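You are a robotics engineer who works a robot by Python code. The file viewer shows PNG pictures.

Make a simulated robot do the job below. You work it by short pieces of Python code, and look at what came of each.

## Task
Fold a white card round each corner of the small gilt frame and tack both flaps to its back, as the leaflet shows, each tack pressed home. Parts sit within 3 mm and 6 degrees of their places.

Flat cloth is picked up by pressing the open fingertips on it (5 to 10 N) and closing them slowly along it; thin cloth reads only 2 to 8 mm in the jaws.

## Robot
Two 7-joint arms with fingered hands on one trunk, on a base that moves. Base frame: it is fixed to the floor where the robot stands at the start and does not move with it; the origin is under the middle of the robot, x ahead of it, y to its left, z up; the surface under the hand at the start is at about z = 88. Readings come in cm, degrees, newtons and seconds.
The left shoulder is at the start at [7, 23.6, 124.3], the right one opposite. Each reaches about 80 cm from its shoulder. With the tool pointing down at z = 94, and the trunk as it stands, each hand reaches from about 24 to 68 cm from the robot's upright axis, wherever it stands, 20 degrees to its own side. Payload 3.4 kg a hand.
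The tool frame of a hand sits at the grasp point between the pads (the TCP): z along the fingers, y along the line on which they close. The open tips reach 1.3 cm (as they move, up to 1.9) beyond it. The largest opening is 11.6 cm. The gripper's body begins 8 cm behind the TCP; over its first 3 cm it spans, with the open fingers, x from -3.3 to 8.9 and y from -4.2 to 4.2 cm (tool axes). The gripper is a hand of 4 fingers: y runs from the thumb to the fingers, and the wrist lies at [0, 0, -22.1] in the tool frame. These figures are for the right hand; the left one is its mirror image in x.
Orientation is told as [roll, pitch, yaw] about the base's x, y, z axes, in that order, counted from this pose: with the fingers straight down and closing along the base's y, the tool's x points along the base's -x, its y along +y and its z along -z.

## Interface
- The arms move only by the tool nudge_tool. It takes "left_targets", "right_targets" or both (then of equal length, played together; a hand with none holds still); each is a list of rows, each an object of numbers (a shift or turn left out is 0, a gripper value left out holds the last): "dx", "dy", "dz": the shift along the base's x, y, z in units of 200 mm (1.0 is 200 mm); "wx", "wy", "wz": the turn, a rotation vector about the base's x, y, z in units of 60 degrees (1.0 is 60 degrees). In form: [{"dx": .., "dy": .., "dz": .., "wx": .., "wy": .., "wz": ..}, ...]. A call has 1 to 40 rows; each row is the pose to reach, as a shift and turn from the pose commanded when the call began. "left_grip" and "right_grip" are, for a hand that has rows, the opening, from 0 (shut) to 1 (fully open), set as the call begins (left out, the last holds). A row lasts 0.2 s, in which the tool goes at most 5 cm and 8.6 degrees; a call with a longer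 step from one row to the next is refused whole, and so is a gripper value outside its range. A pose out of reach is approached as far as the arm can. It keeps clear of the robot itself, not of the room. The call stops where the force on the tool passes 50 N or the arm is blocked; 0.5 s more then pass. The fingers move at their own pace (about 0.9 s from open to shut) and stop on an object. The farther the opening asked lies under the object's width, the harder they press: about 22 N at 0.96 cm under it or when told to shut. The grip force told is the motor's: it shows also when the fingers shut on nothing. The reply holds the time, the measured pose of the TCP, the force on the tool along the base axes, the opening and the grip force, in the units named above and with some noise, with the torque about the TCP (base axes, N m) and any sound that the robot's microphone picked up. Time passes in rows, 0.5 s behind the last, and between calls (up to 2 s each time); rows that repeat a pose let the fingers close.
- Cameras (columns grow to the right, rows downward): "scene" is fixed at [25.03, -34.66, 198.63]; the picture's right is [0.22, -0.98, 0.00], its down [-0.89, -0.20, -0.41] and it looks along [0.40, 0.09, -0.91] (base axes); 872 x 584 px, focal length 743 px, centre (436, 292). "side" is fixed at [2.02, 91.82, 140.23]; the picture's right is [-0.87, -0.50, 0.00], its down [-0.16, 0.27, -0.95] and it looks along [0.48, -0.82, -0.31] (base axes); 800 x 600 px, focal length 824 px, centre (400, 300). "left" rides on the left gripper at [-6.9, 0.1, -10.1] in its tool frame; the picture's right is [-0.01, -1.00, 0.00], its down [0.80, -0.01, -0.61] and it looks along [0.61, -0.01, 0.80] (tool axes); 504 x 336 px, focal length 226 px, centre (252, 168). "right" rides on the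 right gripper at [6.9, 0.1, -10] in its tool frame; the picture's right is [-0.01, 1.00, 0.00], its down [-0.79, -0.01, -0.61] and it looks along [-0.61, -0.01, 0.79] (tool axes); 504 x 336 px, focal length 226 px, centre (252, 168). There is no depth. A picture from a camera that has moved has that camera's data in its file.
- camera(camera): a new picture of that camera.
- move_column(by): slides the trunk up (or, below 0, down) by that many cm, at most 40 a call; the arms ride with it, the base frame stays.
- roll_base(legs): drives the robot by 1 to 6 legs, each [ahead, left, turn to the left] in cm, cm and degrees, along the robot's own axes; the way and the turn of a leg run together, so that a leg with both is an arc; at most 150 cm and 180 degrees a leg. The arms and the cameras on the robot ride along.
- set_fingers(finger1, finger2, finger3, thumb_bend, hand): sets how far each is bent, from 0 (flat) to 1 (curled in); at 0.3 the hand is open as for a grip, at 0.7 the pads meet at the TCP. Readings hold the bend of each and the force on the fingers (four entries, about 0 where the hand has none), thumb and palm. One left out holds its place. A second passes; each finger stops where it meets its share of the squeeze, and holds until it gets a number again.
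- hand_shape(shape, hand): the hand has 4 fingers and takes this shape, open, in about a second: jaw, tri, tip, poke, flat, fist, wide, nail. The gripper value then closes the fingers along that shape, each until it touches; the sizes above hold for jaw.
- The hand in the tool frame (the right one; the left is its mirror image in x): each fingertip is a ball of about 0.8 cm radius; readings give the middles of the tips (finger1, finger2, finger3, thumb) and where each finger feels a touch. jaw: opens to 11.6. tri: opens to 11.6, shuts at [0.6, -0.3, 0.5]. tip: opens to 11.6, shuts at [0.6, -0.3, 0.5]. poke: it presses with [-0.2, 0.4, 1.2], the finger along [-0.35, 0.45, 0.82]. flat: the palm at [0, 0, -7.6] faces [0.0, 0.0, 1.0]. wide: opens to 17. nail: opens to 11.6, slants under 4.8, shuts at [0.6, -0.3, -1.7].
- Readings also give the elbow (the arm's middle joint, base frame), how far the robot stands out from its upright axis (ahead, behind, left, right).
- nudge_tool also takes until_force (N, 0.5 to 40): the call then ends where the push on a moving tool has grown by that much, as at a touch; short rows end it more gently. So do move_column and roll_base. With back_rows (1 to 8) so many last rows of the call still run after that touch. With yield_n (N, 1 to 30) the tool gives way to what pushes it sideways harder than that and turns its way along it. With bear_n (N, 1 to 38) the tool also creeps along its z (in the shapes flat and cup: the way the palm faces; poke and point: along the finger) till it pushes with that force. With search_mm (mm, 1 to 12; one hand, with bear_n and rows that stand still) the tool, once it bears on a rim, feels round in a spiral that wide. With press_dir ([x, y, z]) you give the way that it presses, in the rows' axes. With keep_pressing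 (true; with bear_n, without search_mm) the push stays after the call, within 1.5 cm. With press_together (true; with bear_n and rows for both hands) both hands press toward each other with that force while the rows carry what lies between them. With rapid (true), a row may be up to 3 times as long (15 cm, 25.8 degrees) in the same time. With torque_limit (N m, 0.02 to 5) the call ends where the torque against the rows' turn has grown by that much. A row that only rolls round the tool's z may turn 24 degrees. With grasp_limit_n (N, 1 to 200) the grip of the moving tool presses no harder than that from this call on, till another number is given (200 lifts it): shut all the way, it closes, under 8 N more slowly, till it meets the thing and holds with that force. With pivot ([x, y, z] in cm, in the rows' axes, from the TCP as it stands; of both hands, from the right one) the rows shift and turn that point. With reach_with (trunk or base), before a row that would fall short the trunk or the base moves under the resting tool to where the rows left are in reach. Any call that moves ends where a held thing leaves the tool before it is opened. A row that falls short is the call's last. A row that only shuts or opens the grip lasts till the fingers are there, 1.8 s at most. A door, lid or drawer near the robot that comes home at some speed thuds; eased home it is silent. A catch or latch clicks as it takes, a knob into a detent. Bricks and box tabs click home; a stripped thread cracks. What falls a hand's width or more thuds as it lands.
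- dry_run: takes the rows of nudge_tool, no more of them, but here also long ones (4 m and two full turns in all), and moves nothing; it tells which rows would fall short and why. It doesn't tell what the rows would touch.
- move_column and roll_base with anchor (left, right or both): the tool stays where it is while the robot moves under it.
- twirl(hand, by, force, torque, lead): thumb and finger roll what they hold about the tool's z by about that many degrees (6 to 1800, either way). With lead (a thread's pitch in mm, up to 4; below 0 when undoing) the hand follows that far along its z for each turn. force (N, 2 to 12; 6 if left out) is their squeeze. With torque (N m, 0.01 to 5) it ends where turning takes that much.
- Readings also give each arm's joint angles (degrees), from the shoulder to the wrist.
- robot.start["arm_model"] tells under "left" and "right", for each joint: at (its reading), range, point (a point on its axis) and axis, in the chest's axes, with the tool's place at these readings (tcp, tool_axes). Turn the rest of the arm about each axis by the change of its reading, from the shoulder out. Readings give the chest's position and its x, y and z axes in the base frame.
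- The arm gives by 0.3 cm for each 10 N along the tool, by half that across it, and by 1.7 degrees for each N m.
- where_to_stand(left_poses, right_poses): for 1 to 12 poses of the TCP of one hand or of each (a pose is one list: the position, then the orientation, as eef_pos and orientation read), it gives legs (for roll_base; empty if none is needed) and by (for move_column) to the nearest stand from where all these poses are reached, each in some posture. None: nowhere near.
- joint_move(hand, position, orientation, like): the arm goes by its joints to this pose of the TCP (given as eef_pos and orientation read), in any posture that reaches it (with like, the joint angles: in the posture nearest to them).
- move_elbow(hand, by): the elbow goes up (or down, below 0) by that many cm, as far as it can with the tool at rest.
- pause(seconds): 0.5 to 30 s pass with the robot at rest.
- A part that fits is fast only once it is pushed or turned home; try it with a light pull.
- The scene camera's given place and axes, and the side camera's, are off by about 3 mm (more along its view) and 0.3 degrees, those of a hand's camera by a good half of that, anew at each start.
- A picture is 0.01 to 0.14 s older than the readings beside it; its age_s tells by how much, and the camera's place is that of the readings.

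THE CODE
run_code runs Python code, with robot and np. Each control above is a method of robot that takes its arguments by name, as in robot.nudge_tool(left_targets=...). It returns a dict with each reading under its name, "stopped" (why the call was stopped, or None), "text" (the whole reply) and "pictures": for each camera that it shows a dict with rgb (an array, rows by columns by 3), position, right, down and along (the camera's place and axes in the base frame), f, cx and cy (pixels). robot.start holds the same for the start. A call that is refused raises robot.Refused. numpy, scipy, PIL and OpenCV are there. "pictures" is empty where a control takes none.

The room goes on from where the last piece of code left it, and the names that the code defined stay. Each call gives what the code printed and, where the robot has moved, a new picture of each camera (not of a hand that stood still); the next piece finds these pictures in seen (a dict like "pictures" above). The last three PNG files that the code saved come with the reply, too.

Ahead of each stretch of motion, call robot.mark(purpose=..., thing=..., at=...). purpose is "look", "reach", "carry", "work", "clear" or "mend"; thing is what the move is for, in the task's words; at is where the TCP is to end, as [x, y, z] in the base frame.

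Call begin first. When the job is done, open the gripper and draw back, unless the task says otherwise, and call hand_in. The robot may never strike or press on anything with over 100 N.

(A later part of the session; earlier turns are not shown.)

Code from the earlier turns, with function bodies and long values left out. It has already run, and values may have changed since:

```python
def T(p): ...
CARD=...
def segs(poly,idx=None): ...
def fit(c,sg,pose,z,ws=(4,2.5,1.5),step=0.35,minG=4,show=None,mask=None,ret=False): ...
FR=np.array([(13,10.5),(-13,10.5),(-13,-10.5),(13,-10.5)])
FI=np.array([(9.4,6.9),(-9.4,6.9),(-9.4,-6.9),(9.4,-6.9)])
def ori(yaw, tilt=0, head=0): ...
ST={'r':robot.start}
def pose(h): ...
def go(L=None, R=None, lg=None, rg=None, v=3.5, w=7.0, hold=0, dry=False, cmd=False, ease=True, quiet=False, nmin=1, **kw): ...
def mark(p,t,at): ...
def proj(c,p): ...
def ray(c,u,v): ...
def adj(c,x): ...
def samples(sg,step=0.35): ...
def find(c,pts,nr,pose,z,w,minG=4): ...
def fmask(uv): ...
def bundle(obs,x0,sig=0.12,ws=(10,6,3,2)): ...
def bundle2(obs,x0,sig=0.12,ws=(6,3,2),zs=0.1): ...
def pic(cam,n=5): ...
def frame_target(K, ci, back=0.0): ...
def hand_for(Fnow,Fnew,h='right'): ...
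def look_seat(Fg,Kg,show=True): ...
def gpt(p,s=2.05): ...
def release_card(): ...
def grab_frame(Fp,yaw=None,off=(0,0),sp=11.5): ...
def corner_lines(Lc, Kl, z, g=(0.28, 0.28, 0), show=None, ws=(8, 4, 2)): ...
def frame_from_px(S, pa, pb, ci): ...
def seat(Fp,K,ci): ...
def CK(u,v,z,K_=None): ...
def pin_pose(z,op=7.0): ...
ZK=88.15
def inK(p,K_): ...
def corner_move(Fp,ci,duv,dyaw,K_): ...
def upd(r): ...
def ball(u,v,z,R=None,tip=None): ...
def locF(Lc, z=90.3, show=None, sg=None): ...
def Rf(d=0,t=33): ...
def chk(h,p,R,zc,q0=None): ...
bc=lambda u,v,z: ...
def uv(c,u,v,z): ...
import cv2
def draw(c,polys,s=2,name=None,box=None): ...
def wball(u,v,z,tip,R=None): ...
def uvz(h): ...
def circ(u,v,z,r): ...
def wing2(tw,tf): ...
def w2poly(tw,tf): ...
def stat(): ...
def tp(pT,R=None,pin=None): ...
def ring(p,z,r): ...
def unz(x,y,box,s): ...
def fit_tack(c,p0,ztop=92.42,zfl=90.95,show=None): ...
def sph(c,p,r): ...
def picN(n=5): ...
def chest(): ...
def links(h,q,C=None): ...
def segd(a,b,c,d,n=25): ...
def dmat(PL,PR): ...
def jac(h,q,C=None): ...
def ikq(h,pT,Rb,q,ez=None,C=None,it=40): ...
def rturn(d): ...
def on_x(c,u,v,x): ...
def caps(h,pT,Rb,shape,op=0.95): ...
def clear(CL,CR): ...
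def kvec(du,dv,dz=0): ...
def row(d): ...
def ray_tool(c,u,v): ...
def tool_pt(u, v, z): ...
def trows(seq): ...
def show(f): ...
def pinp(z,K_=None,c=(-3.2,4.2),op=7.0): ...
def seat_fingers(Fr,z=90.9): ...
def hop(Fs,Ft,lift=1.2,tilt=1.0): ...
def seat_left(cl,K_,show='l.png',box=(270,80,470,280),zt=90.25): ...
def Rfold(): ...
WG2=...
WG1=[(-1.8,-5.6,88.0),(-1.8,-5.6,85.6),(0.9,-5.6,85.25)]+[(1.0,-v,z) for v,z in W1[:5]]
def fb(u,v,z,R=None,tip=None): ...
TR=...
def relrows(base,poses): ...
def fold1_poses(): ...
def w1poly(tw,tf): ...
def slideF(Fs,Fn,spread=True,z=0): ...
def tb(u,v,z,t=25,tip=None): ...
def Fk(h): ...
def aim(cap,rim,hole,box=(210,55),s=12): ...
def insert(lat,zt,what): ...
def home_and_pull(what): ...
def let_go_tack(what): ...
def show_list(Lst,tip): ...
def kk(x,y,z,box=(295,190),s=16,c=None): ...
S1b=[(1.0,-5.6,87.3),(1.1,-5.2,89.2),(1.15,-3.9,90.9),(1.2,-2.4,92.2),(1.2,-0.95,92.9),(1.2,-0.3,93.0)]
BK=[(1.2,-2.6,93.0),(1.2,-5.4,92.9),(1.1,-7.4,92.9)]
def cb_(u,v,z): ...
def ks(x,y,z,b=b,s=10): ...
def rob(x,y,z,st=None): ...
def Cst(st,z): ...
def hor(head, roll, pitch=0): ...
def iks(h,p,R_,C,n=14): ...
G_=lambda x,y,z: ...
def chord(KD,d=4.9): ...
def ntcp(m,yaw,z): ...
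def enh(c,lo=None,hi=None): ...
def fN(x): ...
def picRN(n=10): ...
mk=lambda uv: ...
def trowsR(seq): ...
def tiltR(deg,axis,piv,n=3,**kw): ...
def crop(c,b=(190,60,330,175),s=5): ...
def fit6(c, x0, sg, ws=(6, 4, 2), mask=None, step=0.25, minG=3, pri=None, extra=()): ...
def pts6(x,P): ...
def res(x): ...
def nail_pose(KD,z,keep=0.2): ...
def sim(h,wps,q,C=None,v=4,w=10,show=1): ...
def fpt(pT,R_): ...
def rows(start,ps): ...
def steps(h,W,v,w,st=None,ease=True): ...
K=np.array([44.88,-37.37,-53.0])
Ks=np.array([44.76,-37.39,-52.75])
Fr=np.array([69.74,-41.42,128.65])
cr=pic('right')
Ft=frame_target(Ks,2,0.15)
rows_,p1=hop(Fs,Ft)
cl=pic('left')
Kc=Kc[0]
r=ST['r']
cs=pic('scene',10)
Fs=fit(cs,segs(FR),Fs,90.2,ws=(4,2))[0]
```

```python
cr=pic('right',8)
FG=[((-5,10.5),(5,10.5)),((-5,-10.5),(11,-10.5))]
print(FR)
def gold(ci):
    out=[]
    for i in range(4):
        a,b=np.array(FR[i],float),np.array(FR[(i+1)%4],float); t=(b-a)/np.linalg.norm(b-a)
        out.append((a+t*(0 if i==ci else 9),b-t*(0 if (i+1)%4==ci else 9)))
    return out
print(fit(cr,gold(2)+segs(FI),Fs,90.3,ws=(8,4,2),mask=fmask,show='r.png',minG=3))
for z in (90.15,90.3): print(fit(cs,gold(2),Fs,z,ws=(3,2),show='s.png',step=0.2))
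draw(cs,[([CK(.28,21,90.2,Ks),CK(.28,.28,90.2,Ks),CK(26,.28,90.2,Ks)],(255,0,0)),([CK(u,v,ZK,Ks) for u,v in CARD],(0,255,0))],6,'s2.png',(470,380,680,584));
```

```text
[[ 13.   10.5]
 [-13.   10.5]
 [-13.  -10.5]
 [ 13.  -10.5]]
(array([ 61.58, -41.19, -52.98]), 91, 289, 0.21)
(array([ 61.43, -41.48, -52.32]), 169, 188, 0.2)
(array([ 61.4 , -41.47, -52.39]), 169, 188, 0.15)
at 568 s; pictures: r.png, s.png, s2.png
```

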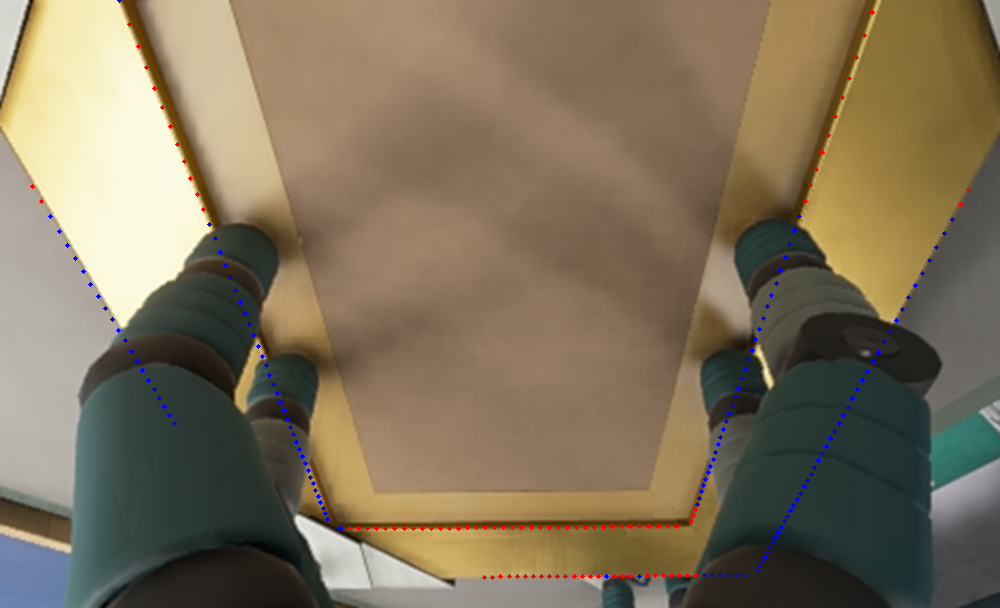

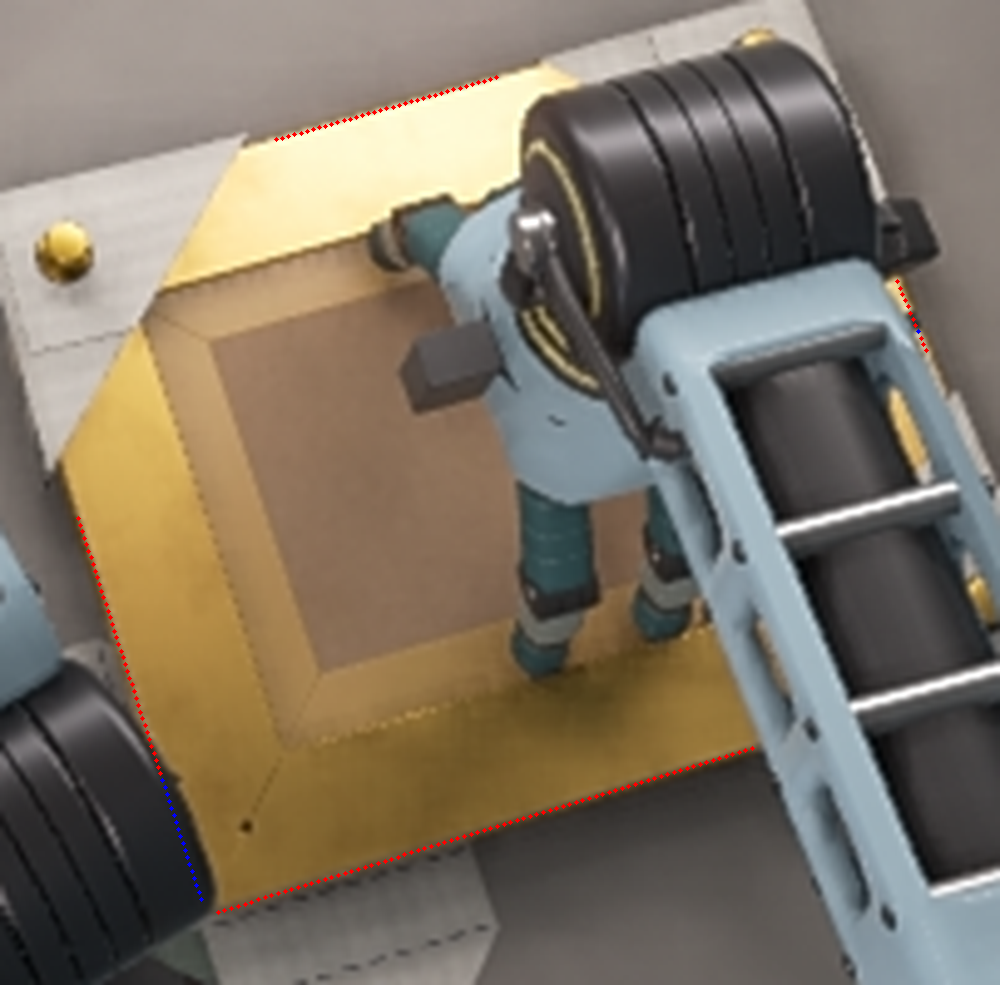

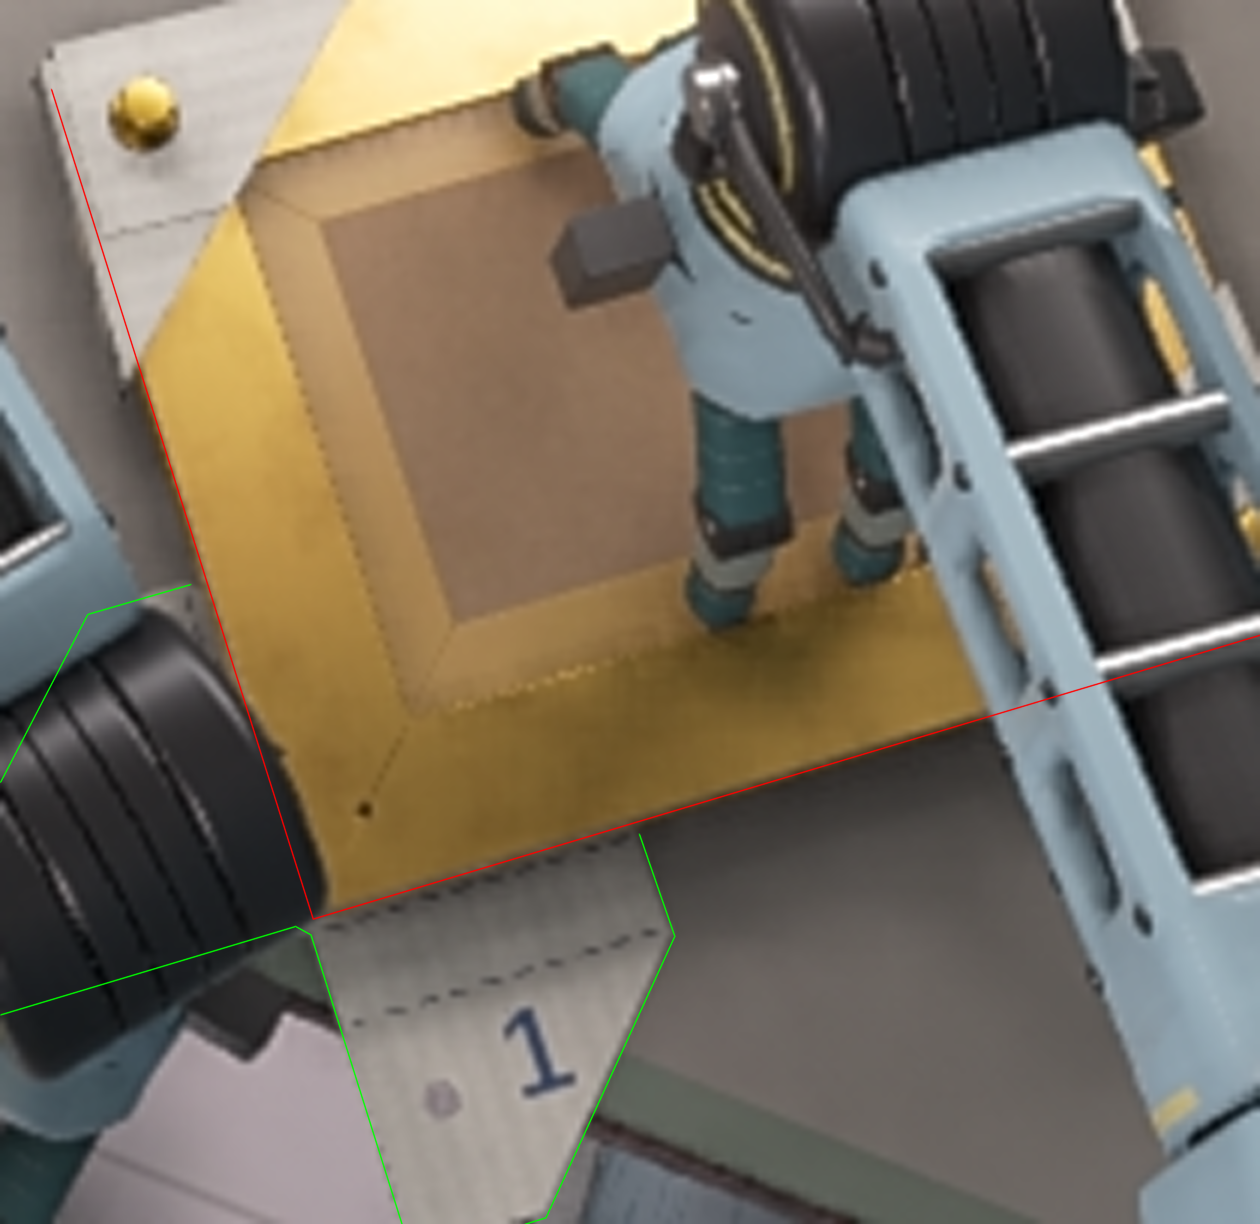

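```python
Fs=np.array([61.42,-41.48,-52.35]); print(seat(Fs,Ks,2))
d=kvec(-0.24,0.18)
mark('carry','gilt frame',T(pose('right')[0]+d))
r=robot.nudge_tool(right_targets=[{**row(d*s),'wz':-0.4/60*s} for s in (0.2,0.55,1,1)],bear_n=4); upd(r); stat()
print(r['right_fingertips'],r['right_finger forces'],T(pose('right')[0]),r['right_orientation'])
cs=pic('scene',8); cl=pic('left',8)
Fs=fit(cs,gold(2),Fs,90.2,ws=(3,2),step=0.2)[0]; print(Fs, seat(Fs,Ks,2))
Kc=fit(cl,segs(CARD),K,ZK,ws=(6,4,2),mask=fmask)[0]; print(Kc)
draw(cl,[],16,'l2.png',(295,190,365,270));
```

```text
[0.41 0.2  0.4 ]
stopped: None | FL [-0.7, 0.8, 7.2] FR [1.1, -2.9, 3.2] | w 6.98 11.31 | clock 569.6
left_still pressing with: 6
[[1.93, 6.16, 0.65], [-1.89, 6.17, 0.58], [-1.83, -6.15, 0.57], [1.96, -6.16, 0.56]] [21.7, 16.9, 17.9, 0.1, 21.4, 0.1] [ 61.68 -41.32  91.45] [0.0, 0.1, 118.3]
[ 61.39 -41.38 -52.48] [0.29 0.26 0.27]
[ 44.81 -37.38 -53.27]
at 570 s; pictures: scene, side, l2.png
```

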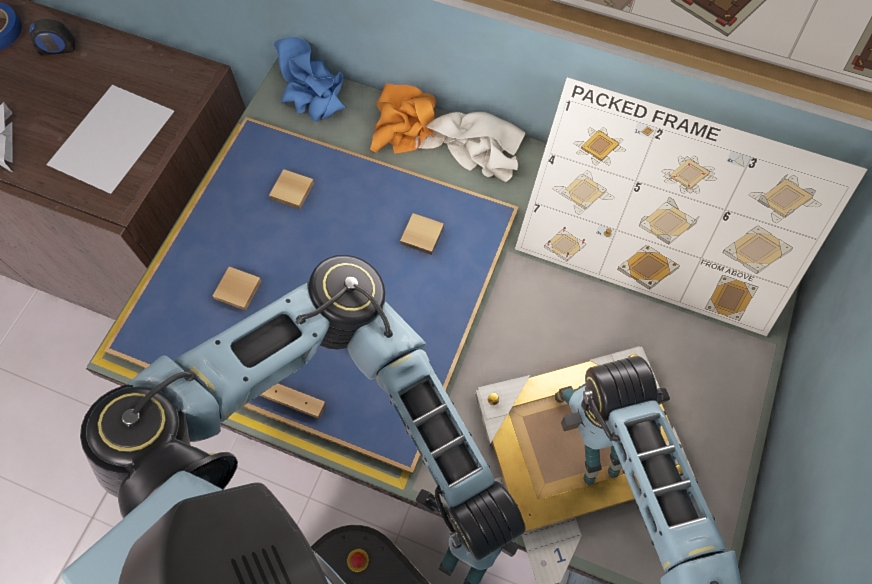

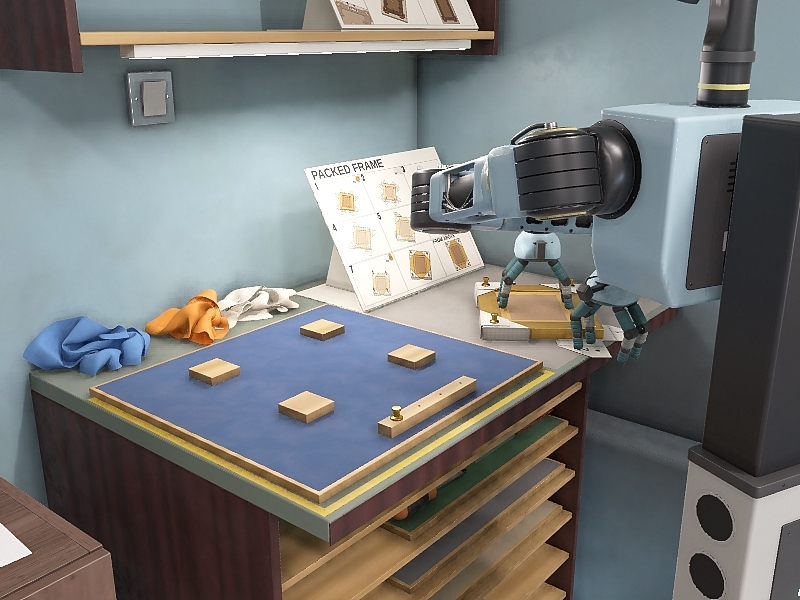

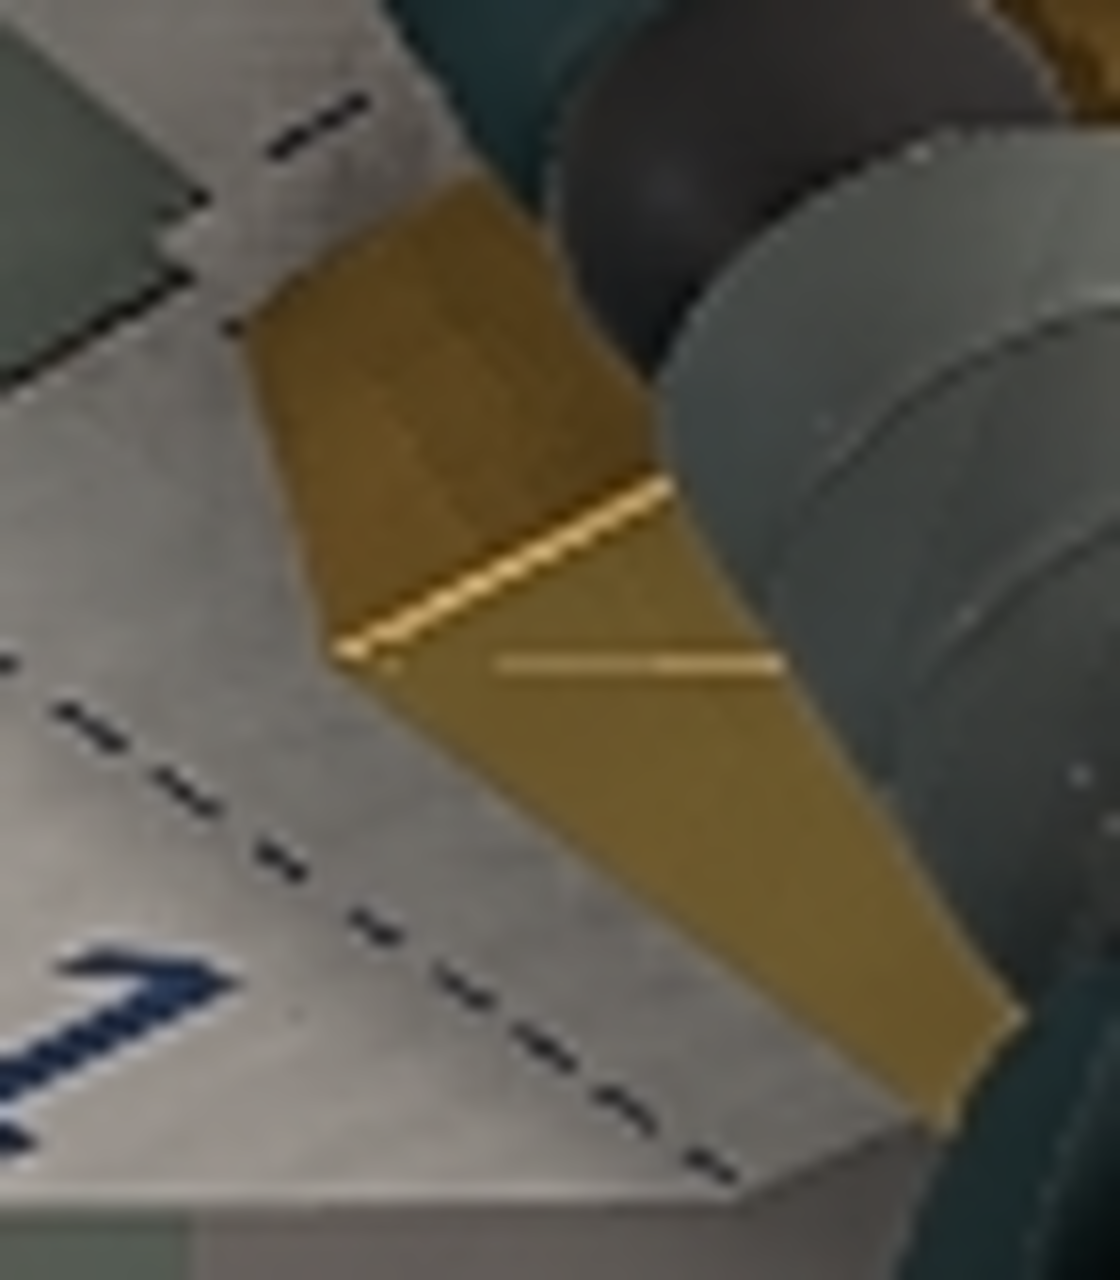

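```python
for z in (90.2,): print(z,'top',kk(332,657,z),kk(945,1137,z),kk(672,485,z))
mark('clear','gilt frame',T(pose('right')[0])+[0,0,0.3])
r=robot.nudge_tool(right_targets=[row([0,0,0.1]),row([0,0,0.3])],right_grip=10.0/11.6); upd(r); stat()
cs=pic('scene',8); cl=pic('left',8)
Fs=fit(cs,gold(2),Fs,90.2,ws=(3,2),step=0.2)[0]; print(Fs, seat(Fs,Ks,2))
Kc=fit(cl,segs(CARD),K,ZK,ws=(6,4,2),mask=fmask)[0]; print(Kc)
draw(cl,[([CK(.28,2,90.2,Kc),CK(.28,.28,90.2,Kc),CK(5,.28,90.2,Kc)],(255,0,0))],16,'l2.png',(295,190,365,270));
```

```text
90.2 top [0.32 0.22] [5.07 0.2 ] [0.37 1.69]
stopped: None | FL [0.6, 1.3, 6.0] FR [-0.6, -0.2, 0.2] | w 6.81 9.92 | clock 571.6
left_still pressing with: 6
[ 61.36 -41.35 -52.4 ] [0.26 0.24 0.35]
[ 44.98 -37.34 -53.28]
at 572 s; pictures: scene, right, side, l2.png
```

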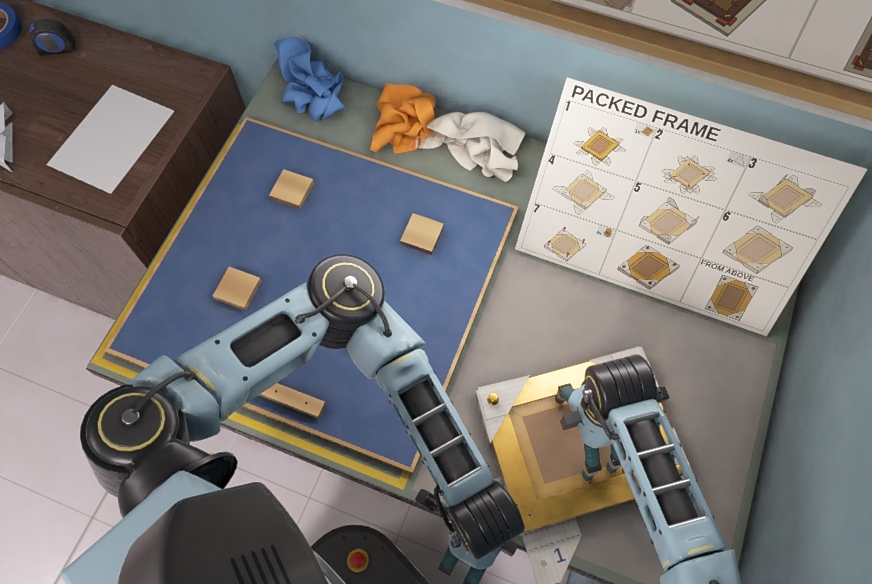

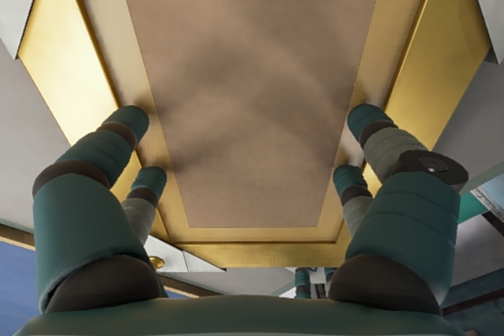

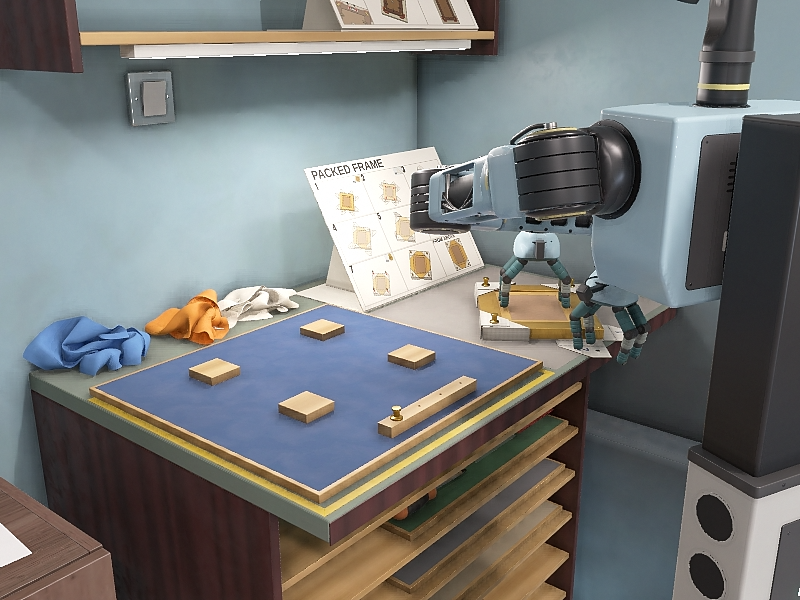

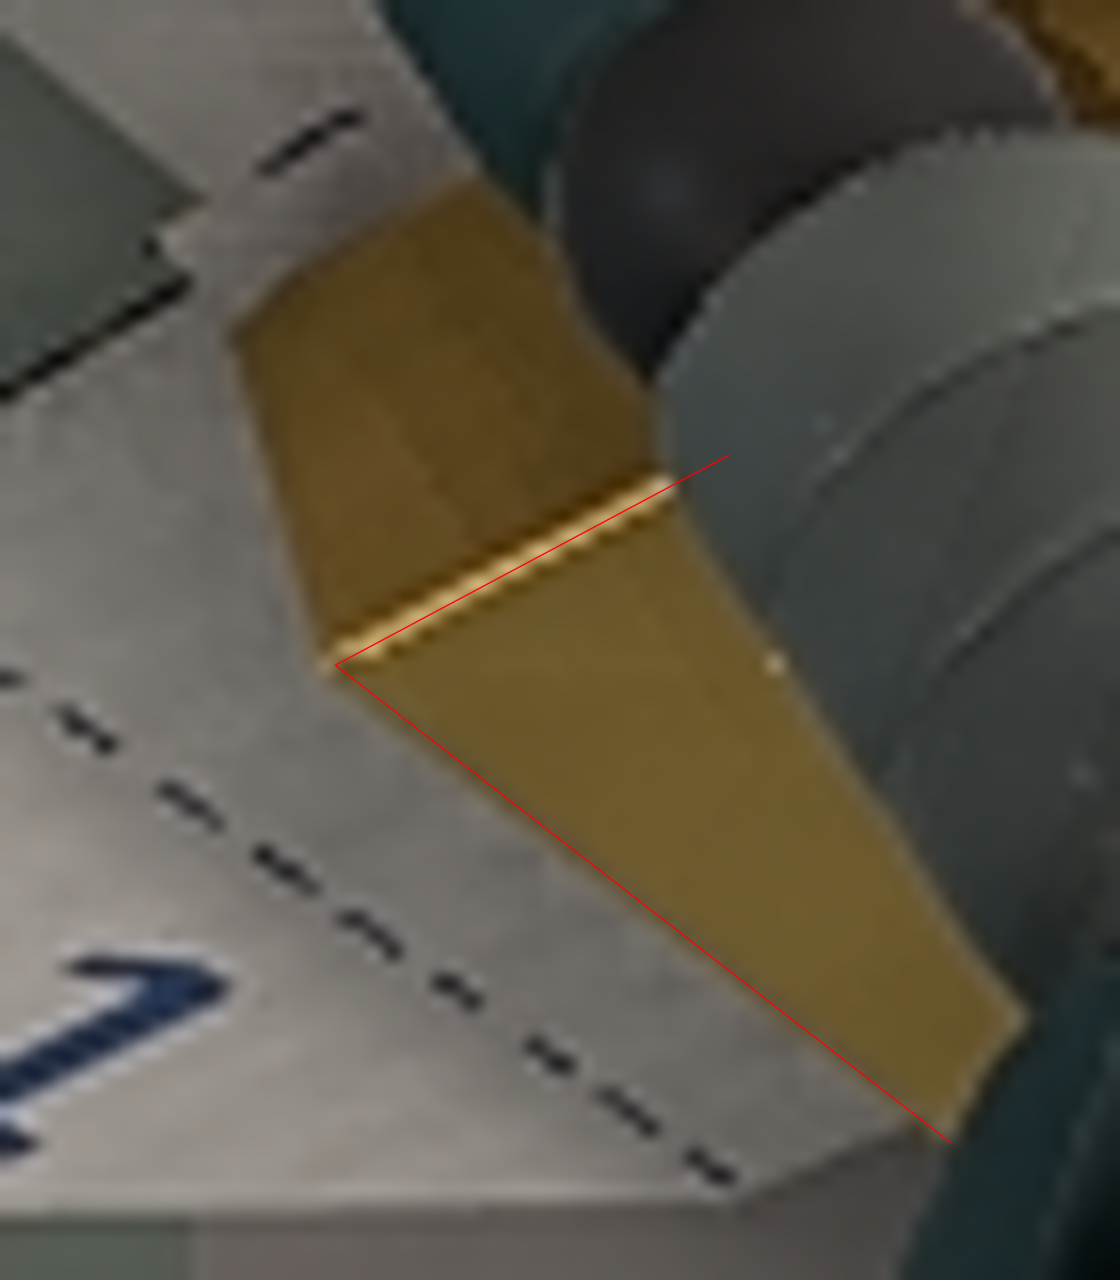

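```python
K=np.array([44.88,-37.37,-53.1]); Rc=Rf(0,25); Rt=ori(70); TK=np.array([50.87,13.9])
print(WG2,WG1,TR)
stF=(17.91,-14.8,-24.45)
Lp=[fb(-8.9,1.8,91.5)]+[fb(*p) for p in WG2[:8]+TR+S1b]+[tb(-7.9,1.2,91.9,35),tb(4.1,1.35,92.4),(np.array([42.5,-36,96.5]),ori(46,17,K[2])),(np.array([47.0,-22,96.5]),ori(60,6,K[2])),(tp([53.5,-6,95]),Rt),(tp([52.6,10,94.2]),Rt),(tp([*TK,93.8]),Rt),(tp([*TK,91.7]),Rt)]
print(np.array(robot.start['arm_model']['left']['range']).round().tolist())
for zc in (135.3,136.5,137.5):
    C=Cst(stF,zc); q=np.array(ST['r']['left_joint angles']); out=[]
    for p_,R_ in Lp:
        q,P_,e=ikq('left',p_,R_,q,None,C); out.append(np.r_[q,e,P_[3]])
    out=np.array(out); print(zc,'err',out[:,7].max().round(2),'min',out[:,:7].min(0).round(),'max',out[:,:7].max(0).round()); print(out[-4:].round(1))
```

```text
[(-8.7, 1.7, 88.5), (-7.3, 1.7, 85.5), (-7.1, 0.9, 86.9), (-6.5, 0.7, 88.8), (-5.4, 0.7, 90.55), (-4, 0.7, 92), (-2.3, 0.7, 92.9), (-0.2, 0.7, 93.1), (-2.5, 0.7, 94), (-4.6, 0.7, 96)] [(-1.8, -5.6, 88.0), (-1.8, -5.6, 85.6), (0.9, -5.6, 85.25), (1.0, -5.6, 87.3), (1.0, -5.2, 89.2), (1.0, -3.9, 90.9), (1.0, -2.4, 92.2), (1.0, -0.95, 92.9)] [(-2.4, 0.7, 93.3), (-4.6, 0.3, 93.2), (-4.9, -1.5, 92.6), (-2.9, -5.0, 89.5), (-1.9, -5.6, 87.5), (-1.6, -5.6, 85.7), (0.9, -5.6, 85.25)]
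[[-66.0, 170.0], [-23.0, 147.0], [-147.0, 147.0], [2.0, 144.0], [-164.0, 164.0], [-115.0, 115.0], [-172.0, 172.0]]
135.3 err 0.01 min [  66.  -20. -146.   75. -163.   58.   32.] max [  99.  122. -118.  138. -120.   78.  120.]
[[  95.8   56.3 -137.5  133.4 -119.9   58.    88.9    0.    58.6   16.7  134.9]
 [  98.8  110.7 -144.5  138.5 -129.8   64.2   43.4    0.    38.1   30.9  131.7]
 [  93.1  121.9 -140.5  138.3 -130.5   62.    32.2    0.    32.6   31.2  132.3]
 [  95.1  118.4 -145.9  134.8 -132.9   58.5   34.8    0.    34.2   31.2  131.9]]
136.5 err 0.01 min [  64.  -20. -146.   73. -163.   53.   35.] max [  98.  119. -121.  137. -121.   77.  122.]
[[  98.4   51.7 -142.9  131.6 -120.6   53.3   92.2    0.    59.4   14.9  136.9]
 [  97.6  107.3 -146.   136.6 -131.    60.9   46.     0.    39.6   30.7  133.2]
 [  92.3  118.7 -142.4  136.3 -131.7   59.    34.7    0.    34.    31.3  133.7]
 [  91.6  112.9 -146.   132.7 -133.9   53.9   39.6    0.    36.6   31.2  133.8]]
137.5 err 0.02 min [  63.  -21. -146.   70. -163.   50.   38.] max [  99.  115. -122.  135. -121.   75.  124.]
[[  99.2   48.3 -146.   130.1 -121.5   50.    94.8    0.    60.    13.5  138.3]
 [  95.1  103.8 -146.   134.9 -131.8   57.7   48.8    0.    41.1   30.4  134.7]
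 [  90.7  115.3 -143.2  134.6 -132.7   56.    37.6    0.    35.6   31.3  135. ]
 [  88.9  108.6 -146.   130.9 -135.    50.5   43.5    0.    38.5   31.   135.2]]
at 572 s; pictures: none, as the robot has not moved
```

```python
pL=T(pose('left')[0]); pR=T(pose('right')[0]); print(pR)
LW=[(pL+[-0.2,0.2,2.2],None),fb(-8.9,1.8,91.5)]
RW=[(pR+[0,0,0.25],None),(pR+[0,0,0.3],None)]
t_=go(L=LW,R=RW,dry=True); print(t_)
if t_.startswith('every'):
    mark('reach','wing 2 of the fourth card',fb(*WG2[1])[0])
    go(L=LW,R=RW,v=2.5,quiet=True); stat()
    if ST['r']['stopped'] is None:
        r=robot.move_column(by=136.0-ST['r']['chest position'][2],anchor='both'); upd(r); stat(); print(r['chest position'],T(pose('right')[0]),T(pose('left')[0]),r['left_joint angles'],T(np.array(r['right_elbow'])))
print(go(L=[fb(*p) for p in WG2+WG1],v=2.5,dry=True))
cl=pic('left'); cn=picN()
print(fit(cl,segs(CARD),K,ZK,ws=(8,4,2),mask=fmask,show='l.png'))
cs=pic('scene'); Fs=fit(cs,gold(2),Fs,90.2,ws=(3,2),step=0.2)[0]; print(Fs, seat(Fs,Ks,2))
```

```text
[ 61.68 -41.19  91.53]
every row is in reach
left fingertips at the last pose, as now bent (base frame): [[36.6, -36.2, 92.2], [33.2, -37.9, 92.2], [36.6, -44.3, 96.8], [39.9, -42.5, 96.8]]
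right fingertips at the last pose, as now bent (base frame): [[50.5, -54.5, 91.3], [48.6, -51.2, 91.3], [58.9, -45.7, 91.3], [60.7, -49.1, 91.3]]
stopped: None | FL [0.8, 0.4, -0.4] FR [0.1, 1.0, -0.3] | w 6.8 9.92 | clock 574.2
stopped: None | FL [0.0, 1.2, -0.2] FR [-0.1, 0.8, -0.8] | w 6.8 9.92 | clock 576.4
[15.94, -17.61, 135.73] [ 61.65 -41.2   91.79] [ 42.18 -34.04  94.75] [76.9, -0.7, -126.8, 115.0, -153.7, 73.1, 111.0] [ 35.77 -53.41 125.4 ]
every row is in reach
left fingertips at the last pose, as now bent (base frame): [[38.9, -46.2, 93.9], [35.5, -47.9, 93.9], [38.9, -54.2, 98.6], [42.2, -52.5, 98.6]]
(array([ 44.69, -37.36, -52.2 ]), 82, 139, 0.5)
[ 61.37 -41.36 -52.56] [0.25 0.28 0.19]
at 576 s; pictures: scene, left, side, l.png
```

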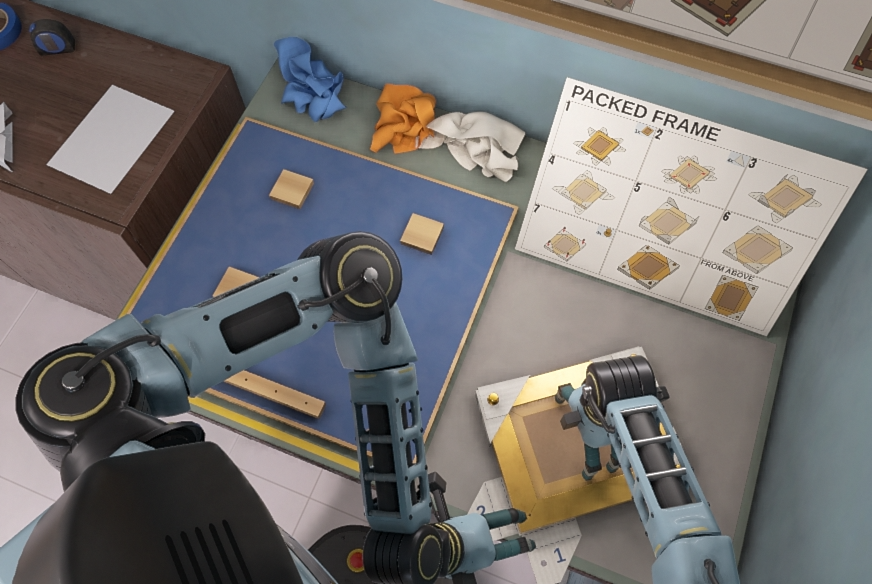

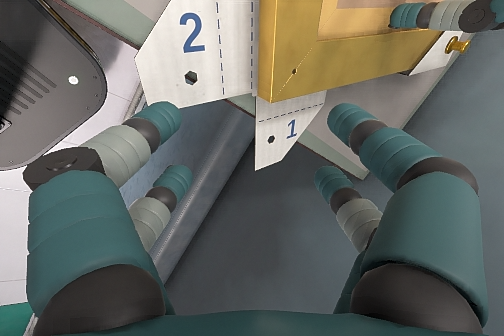

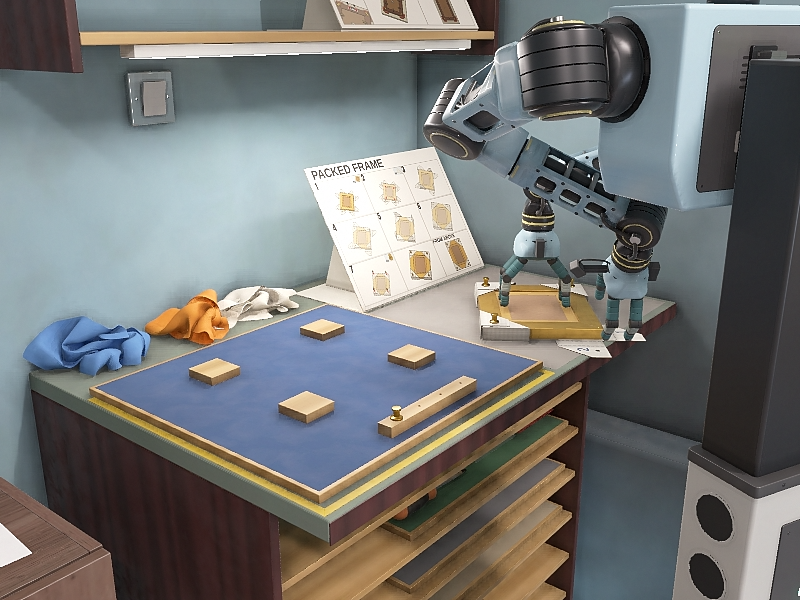

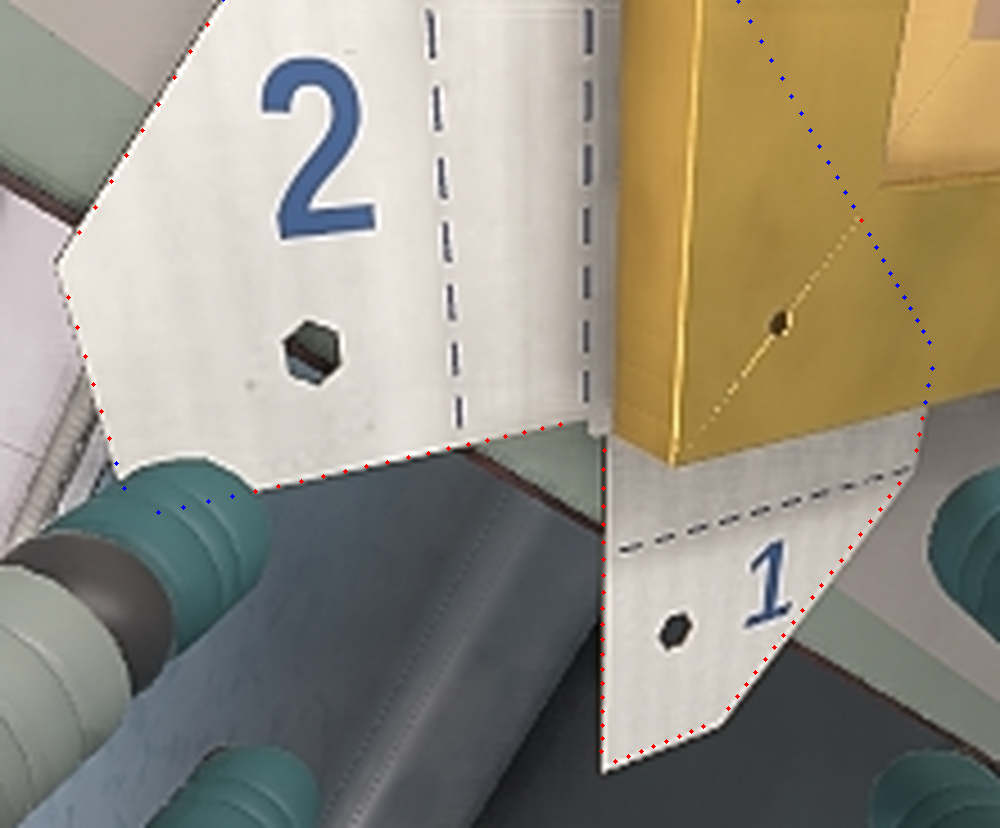

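```python
K=np.array([44.8,-37.33,-52.8]); Rc=Rf(0,25)
LWt=[tb(3.5,1.0,94.0),(np.array([42.5,-36,96.5]),ori(46,17,K[2])),(np.array([47.0,-22,96.5]),ori(60,6,K[2])),(tp([53.5,-6,95]),Rt),(tp([52.6,10,94.2]),Rt),(tp([*TK,93.8]),Rt),(tp([*TK,91.7]),Rt)]
t1=go(L=LWt,v=3.5,dry=True).split('\n')[0]; print(t1)
if t1.startswith('every'):
    mark('work','wing 2 of the fourth card',fb(*WG2[7])[0])
    pR=T(pose('right')[0])
    go(L=[fb(*p) for p in WG2[:2]],R=[(np.r_[pR[:2],91.5],None),(np.r_[pR[:2],91.3],None)],lg=10,v=1.5,quiet=True); stat()
    if ST['r']['stopped'] is None:
        r=robot.nudge_tool(right_targets=[{}]*2,bear_n=8,keep_pressing=True); upd(r); stat()
        print(uvz('left'),ST['r']['left_fingertips'])
        go(L=[fb(*p) for p in WG2[2:8]],v=1.0,until_force=6,quiet=True); stat()
    print(uvz('left'))
    cs=pic('scene'); Fs=fit(cs,gold(2),Fs,90.2,ws=(3,2),step=0.2)[0]; print(Fs, seat(Fs,Ks,2))
```

```text
every row is in reach
stopped: None | FL [0.1, -0.7, 0.3] FR [-0.9, 0.2, 0.0] | w 9.88 9.92 | clock 578.0
stopped: None | FL [0.1, 0.5, 0.3] FR [0.4, -1.1, 7.6] | w 9.88 9.91 | clock 578.8
right_still pressing with: 8
[[-7.52  1.73 85.74]
 [-7.33 -2.07 85.76]
 [ 2.21 -2.03 92.11]
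 [ 2.15  1.65 92.12]] [[-1.83, 5.81, 0.37], [1.97, 5.63, 0.47], [1.9, -5.83, 0.38], [-1.78, -5.78, 0.32]]
stopped: None | FL [0.0, 0.3, -0.4] FR [0.0, -1.2, 10.6] | w 9.87 9.98 | clock 584.3
right_still pressing with: 8
[[-0.3   0.55 93.1 ]
 [-0.02 -3.31 93.15]
 [ 9.53 -3.15 99.48]
 [ 9.43  0.53 99.49]]
[ 61.46 -41.3  -55.42] [-0.26  1.04 -2.67]
at 584 s; pictures: scene, right, left, side
```

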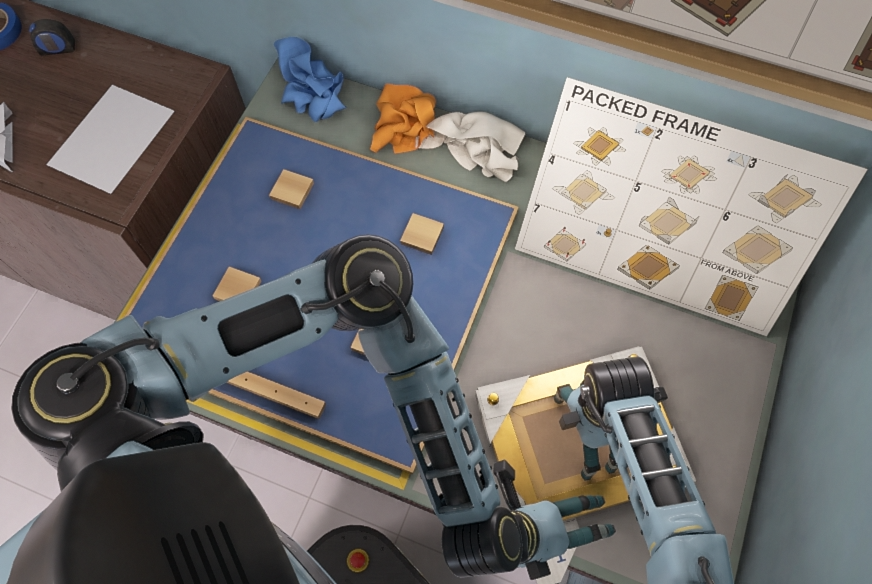

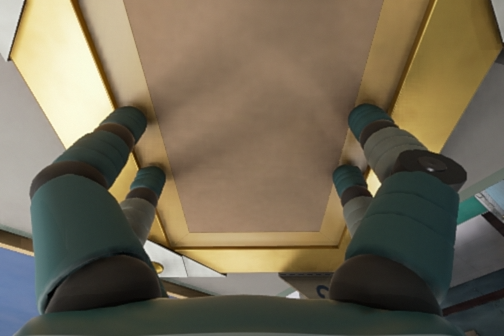

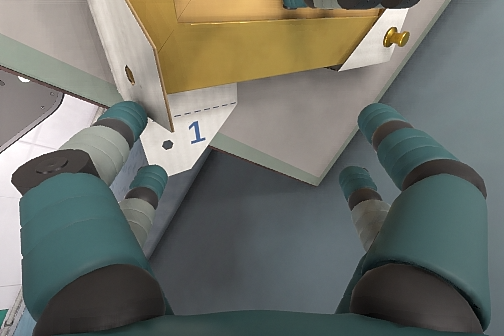

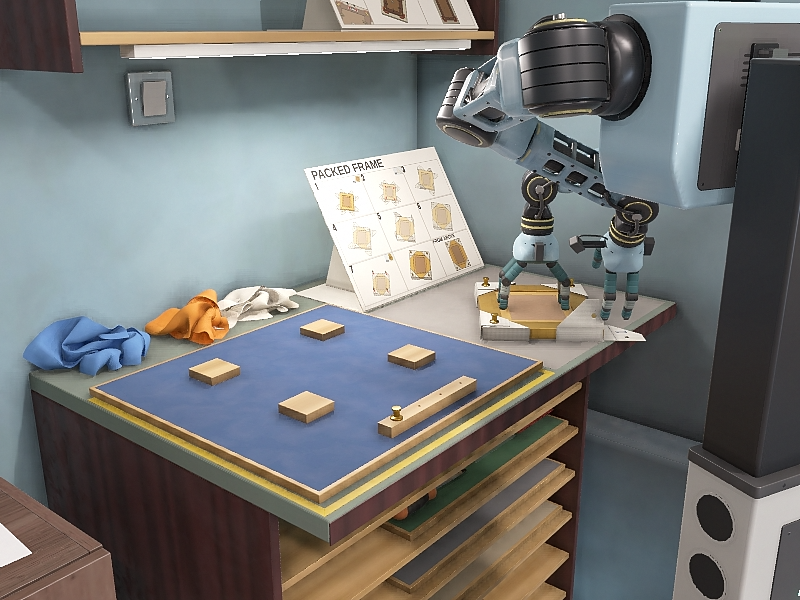

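```python
REF=pic('scene',8)
def shift(c,ref=None,box=(478,380,530,425)):
    ref=REF if ref is None else ref
    x0,y0,x1,y1=box; a=ref['rgb'][y0:y1,x0:x1].astype(np.float32).mean(2); b=c['rgb'][y0:y1,x0:x1].astype(np.float32).mean(2)
    W=np.eye(2,3,dtype=np.float32); _,W=cv2.findTransformECC(a,b,W,cv2.MOTION_TRANSLATION); return W[:,2].round(2)
t_=go(L=[fb(*p) for p in TR+S1b+BK],v=2.0,dry=True); print(t_,S1b,BK)
if t_.startswith('every'):
    mark('reach','wing 1 of the fourth card',fb(*TR[-1])[0])
    go(L=[fb(*p) for p in TR],v=1.8,quiet=True); stat(); print(uvz('left'))
    if ST['r']['stopped'] is None:
        mark('work','wing 1 of the fourth card',fb(*S1b[-1])[0])
        go(L=[fb(*p) for p in S1b],v=1.0,until_force=6,quiet=True); stat(); print(uvz('left'))
        cl1=pic('left',2); draw(cl1,[],2,'l1.png')
    if ST['r']['stopped'] is None:
        mark('reach','wing 1 of the fourth card',bc(1.1,-7.1,92.8)[0])
        go(L=[fb(*p) for p in BK],v=1.8,quiet=True); stat(); print(uvz('left'))
cl=pic('left'); cs=pic('scene')
draw(cl,[(w1poly(45,45),(255,0,0)),(w2poly(40,40),(0,255,0))],2,'l.png');
draw(cs,[(w1poly(45,45),(255,0,0)),(w2poly(40,40),(0,255,0))],7,'s.png',(460,460,610,584));
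print(shift(cs))
```

```text
every row is in reach
left fingertips at the last pose, as now bent (base frame): [[32.6, -48.1, 92.9], [29.4, -50.1, 92.9], [33.9, -58.6, 99.3], [37.2, -56.8, 99.3]] [(1.0, -5.6, 87.3), (1.1, -5.2, 89.2), (1.15, -3.9, 90.9), (1.2, -2.4, 92.2), (1.2, -0.95, 92.9), (1.2, -0.3, 93.0)] [(1.2, -2.6, 93.0), (1.2, -5.4, 92.9), (1.1, -7.4, 92.9)]
stopped: None | FL [-0.6, 0.0, -0.2] FR [0.0, -0.7, 8.8] | w 9.89 9.98 | clock 587.5
right_still pressing with: 8
[[ 0.94 -5.74 85.3 ]
 [ 1.03 -9.55 85.41]
 [10.6  -9.51 91.73]
 [10.54 -5.83 91.75]]
stopped: None | FL [-0.3, 0.1, -0.6] FR [-0.4, 1.9, 6.3] | w 9.84 9.87 | clock 592.6
right_still pressing with: 8
[[ 1.19 -0.18 93.03]
 [ 1.36 -4.02 93.04]
 [10.91 -4.   99.37]
 [10.84 -0.32 99.42]]
stopped: None | FL [-0.5, 0.1, 0.5] FR [1.4, 0.1, 7.8] | w 9.84 10.01 | clock 594.5
right_still pressing with: 8
[[  1.01  -7.37  93.04]
 [  1.2  -11.21  93.07]
 [ 10.76 -11.14  99.38]
 [ 10.68  -7.46  99.41]]
[-0.01  0.07]
at 594 s; pictures: scene, left, side, l1.png, l.png, s.png
```

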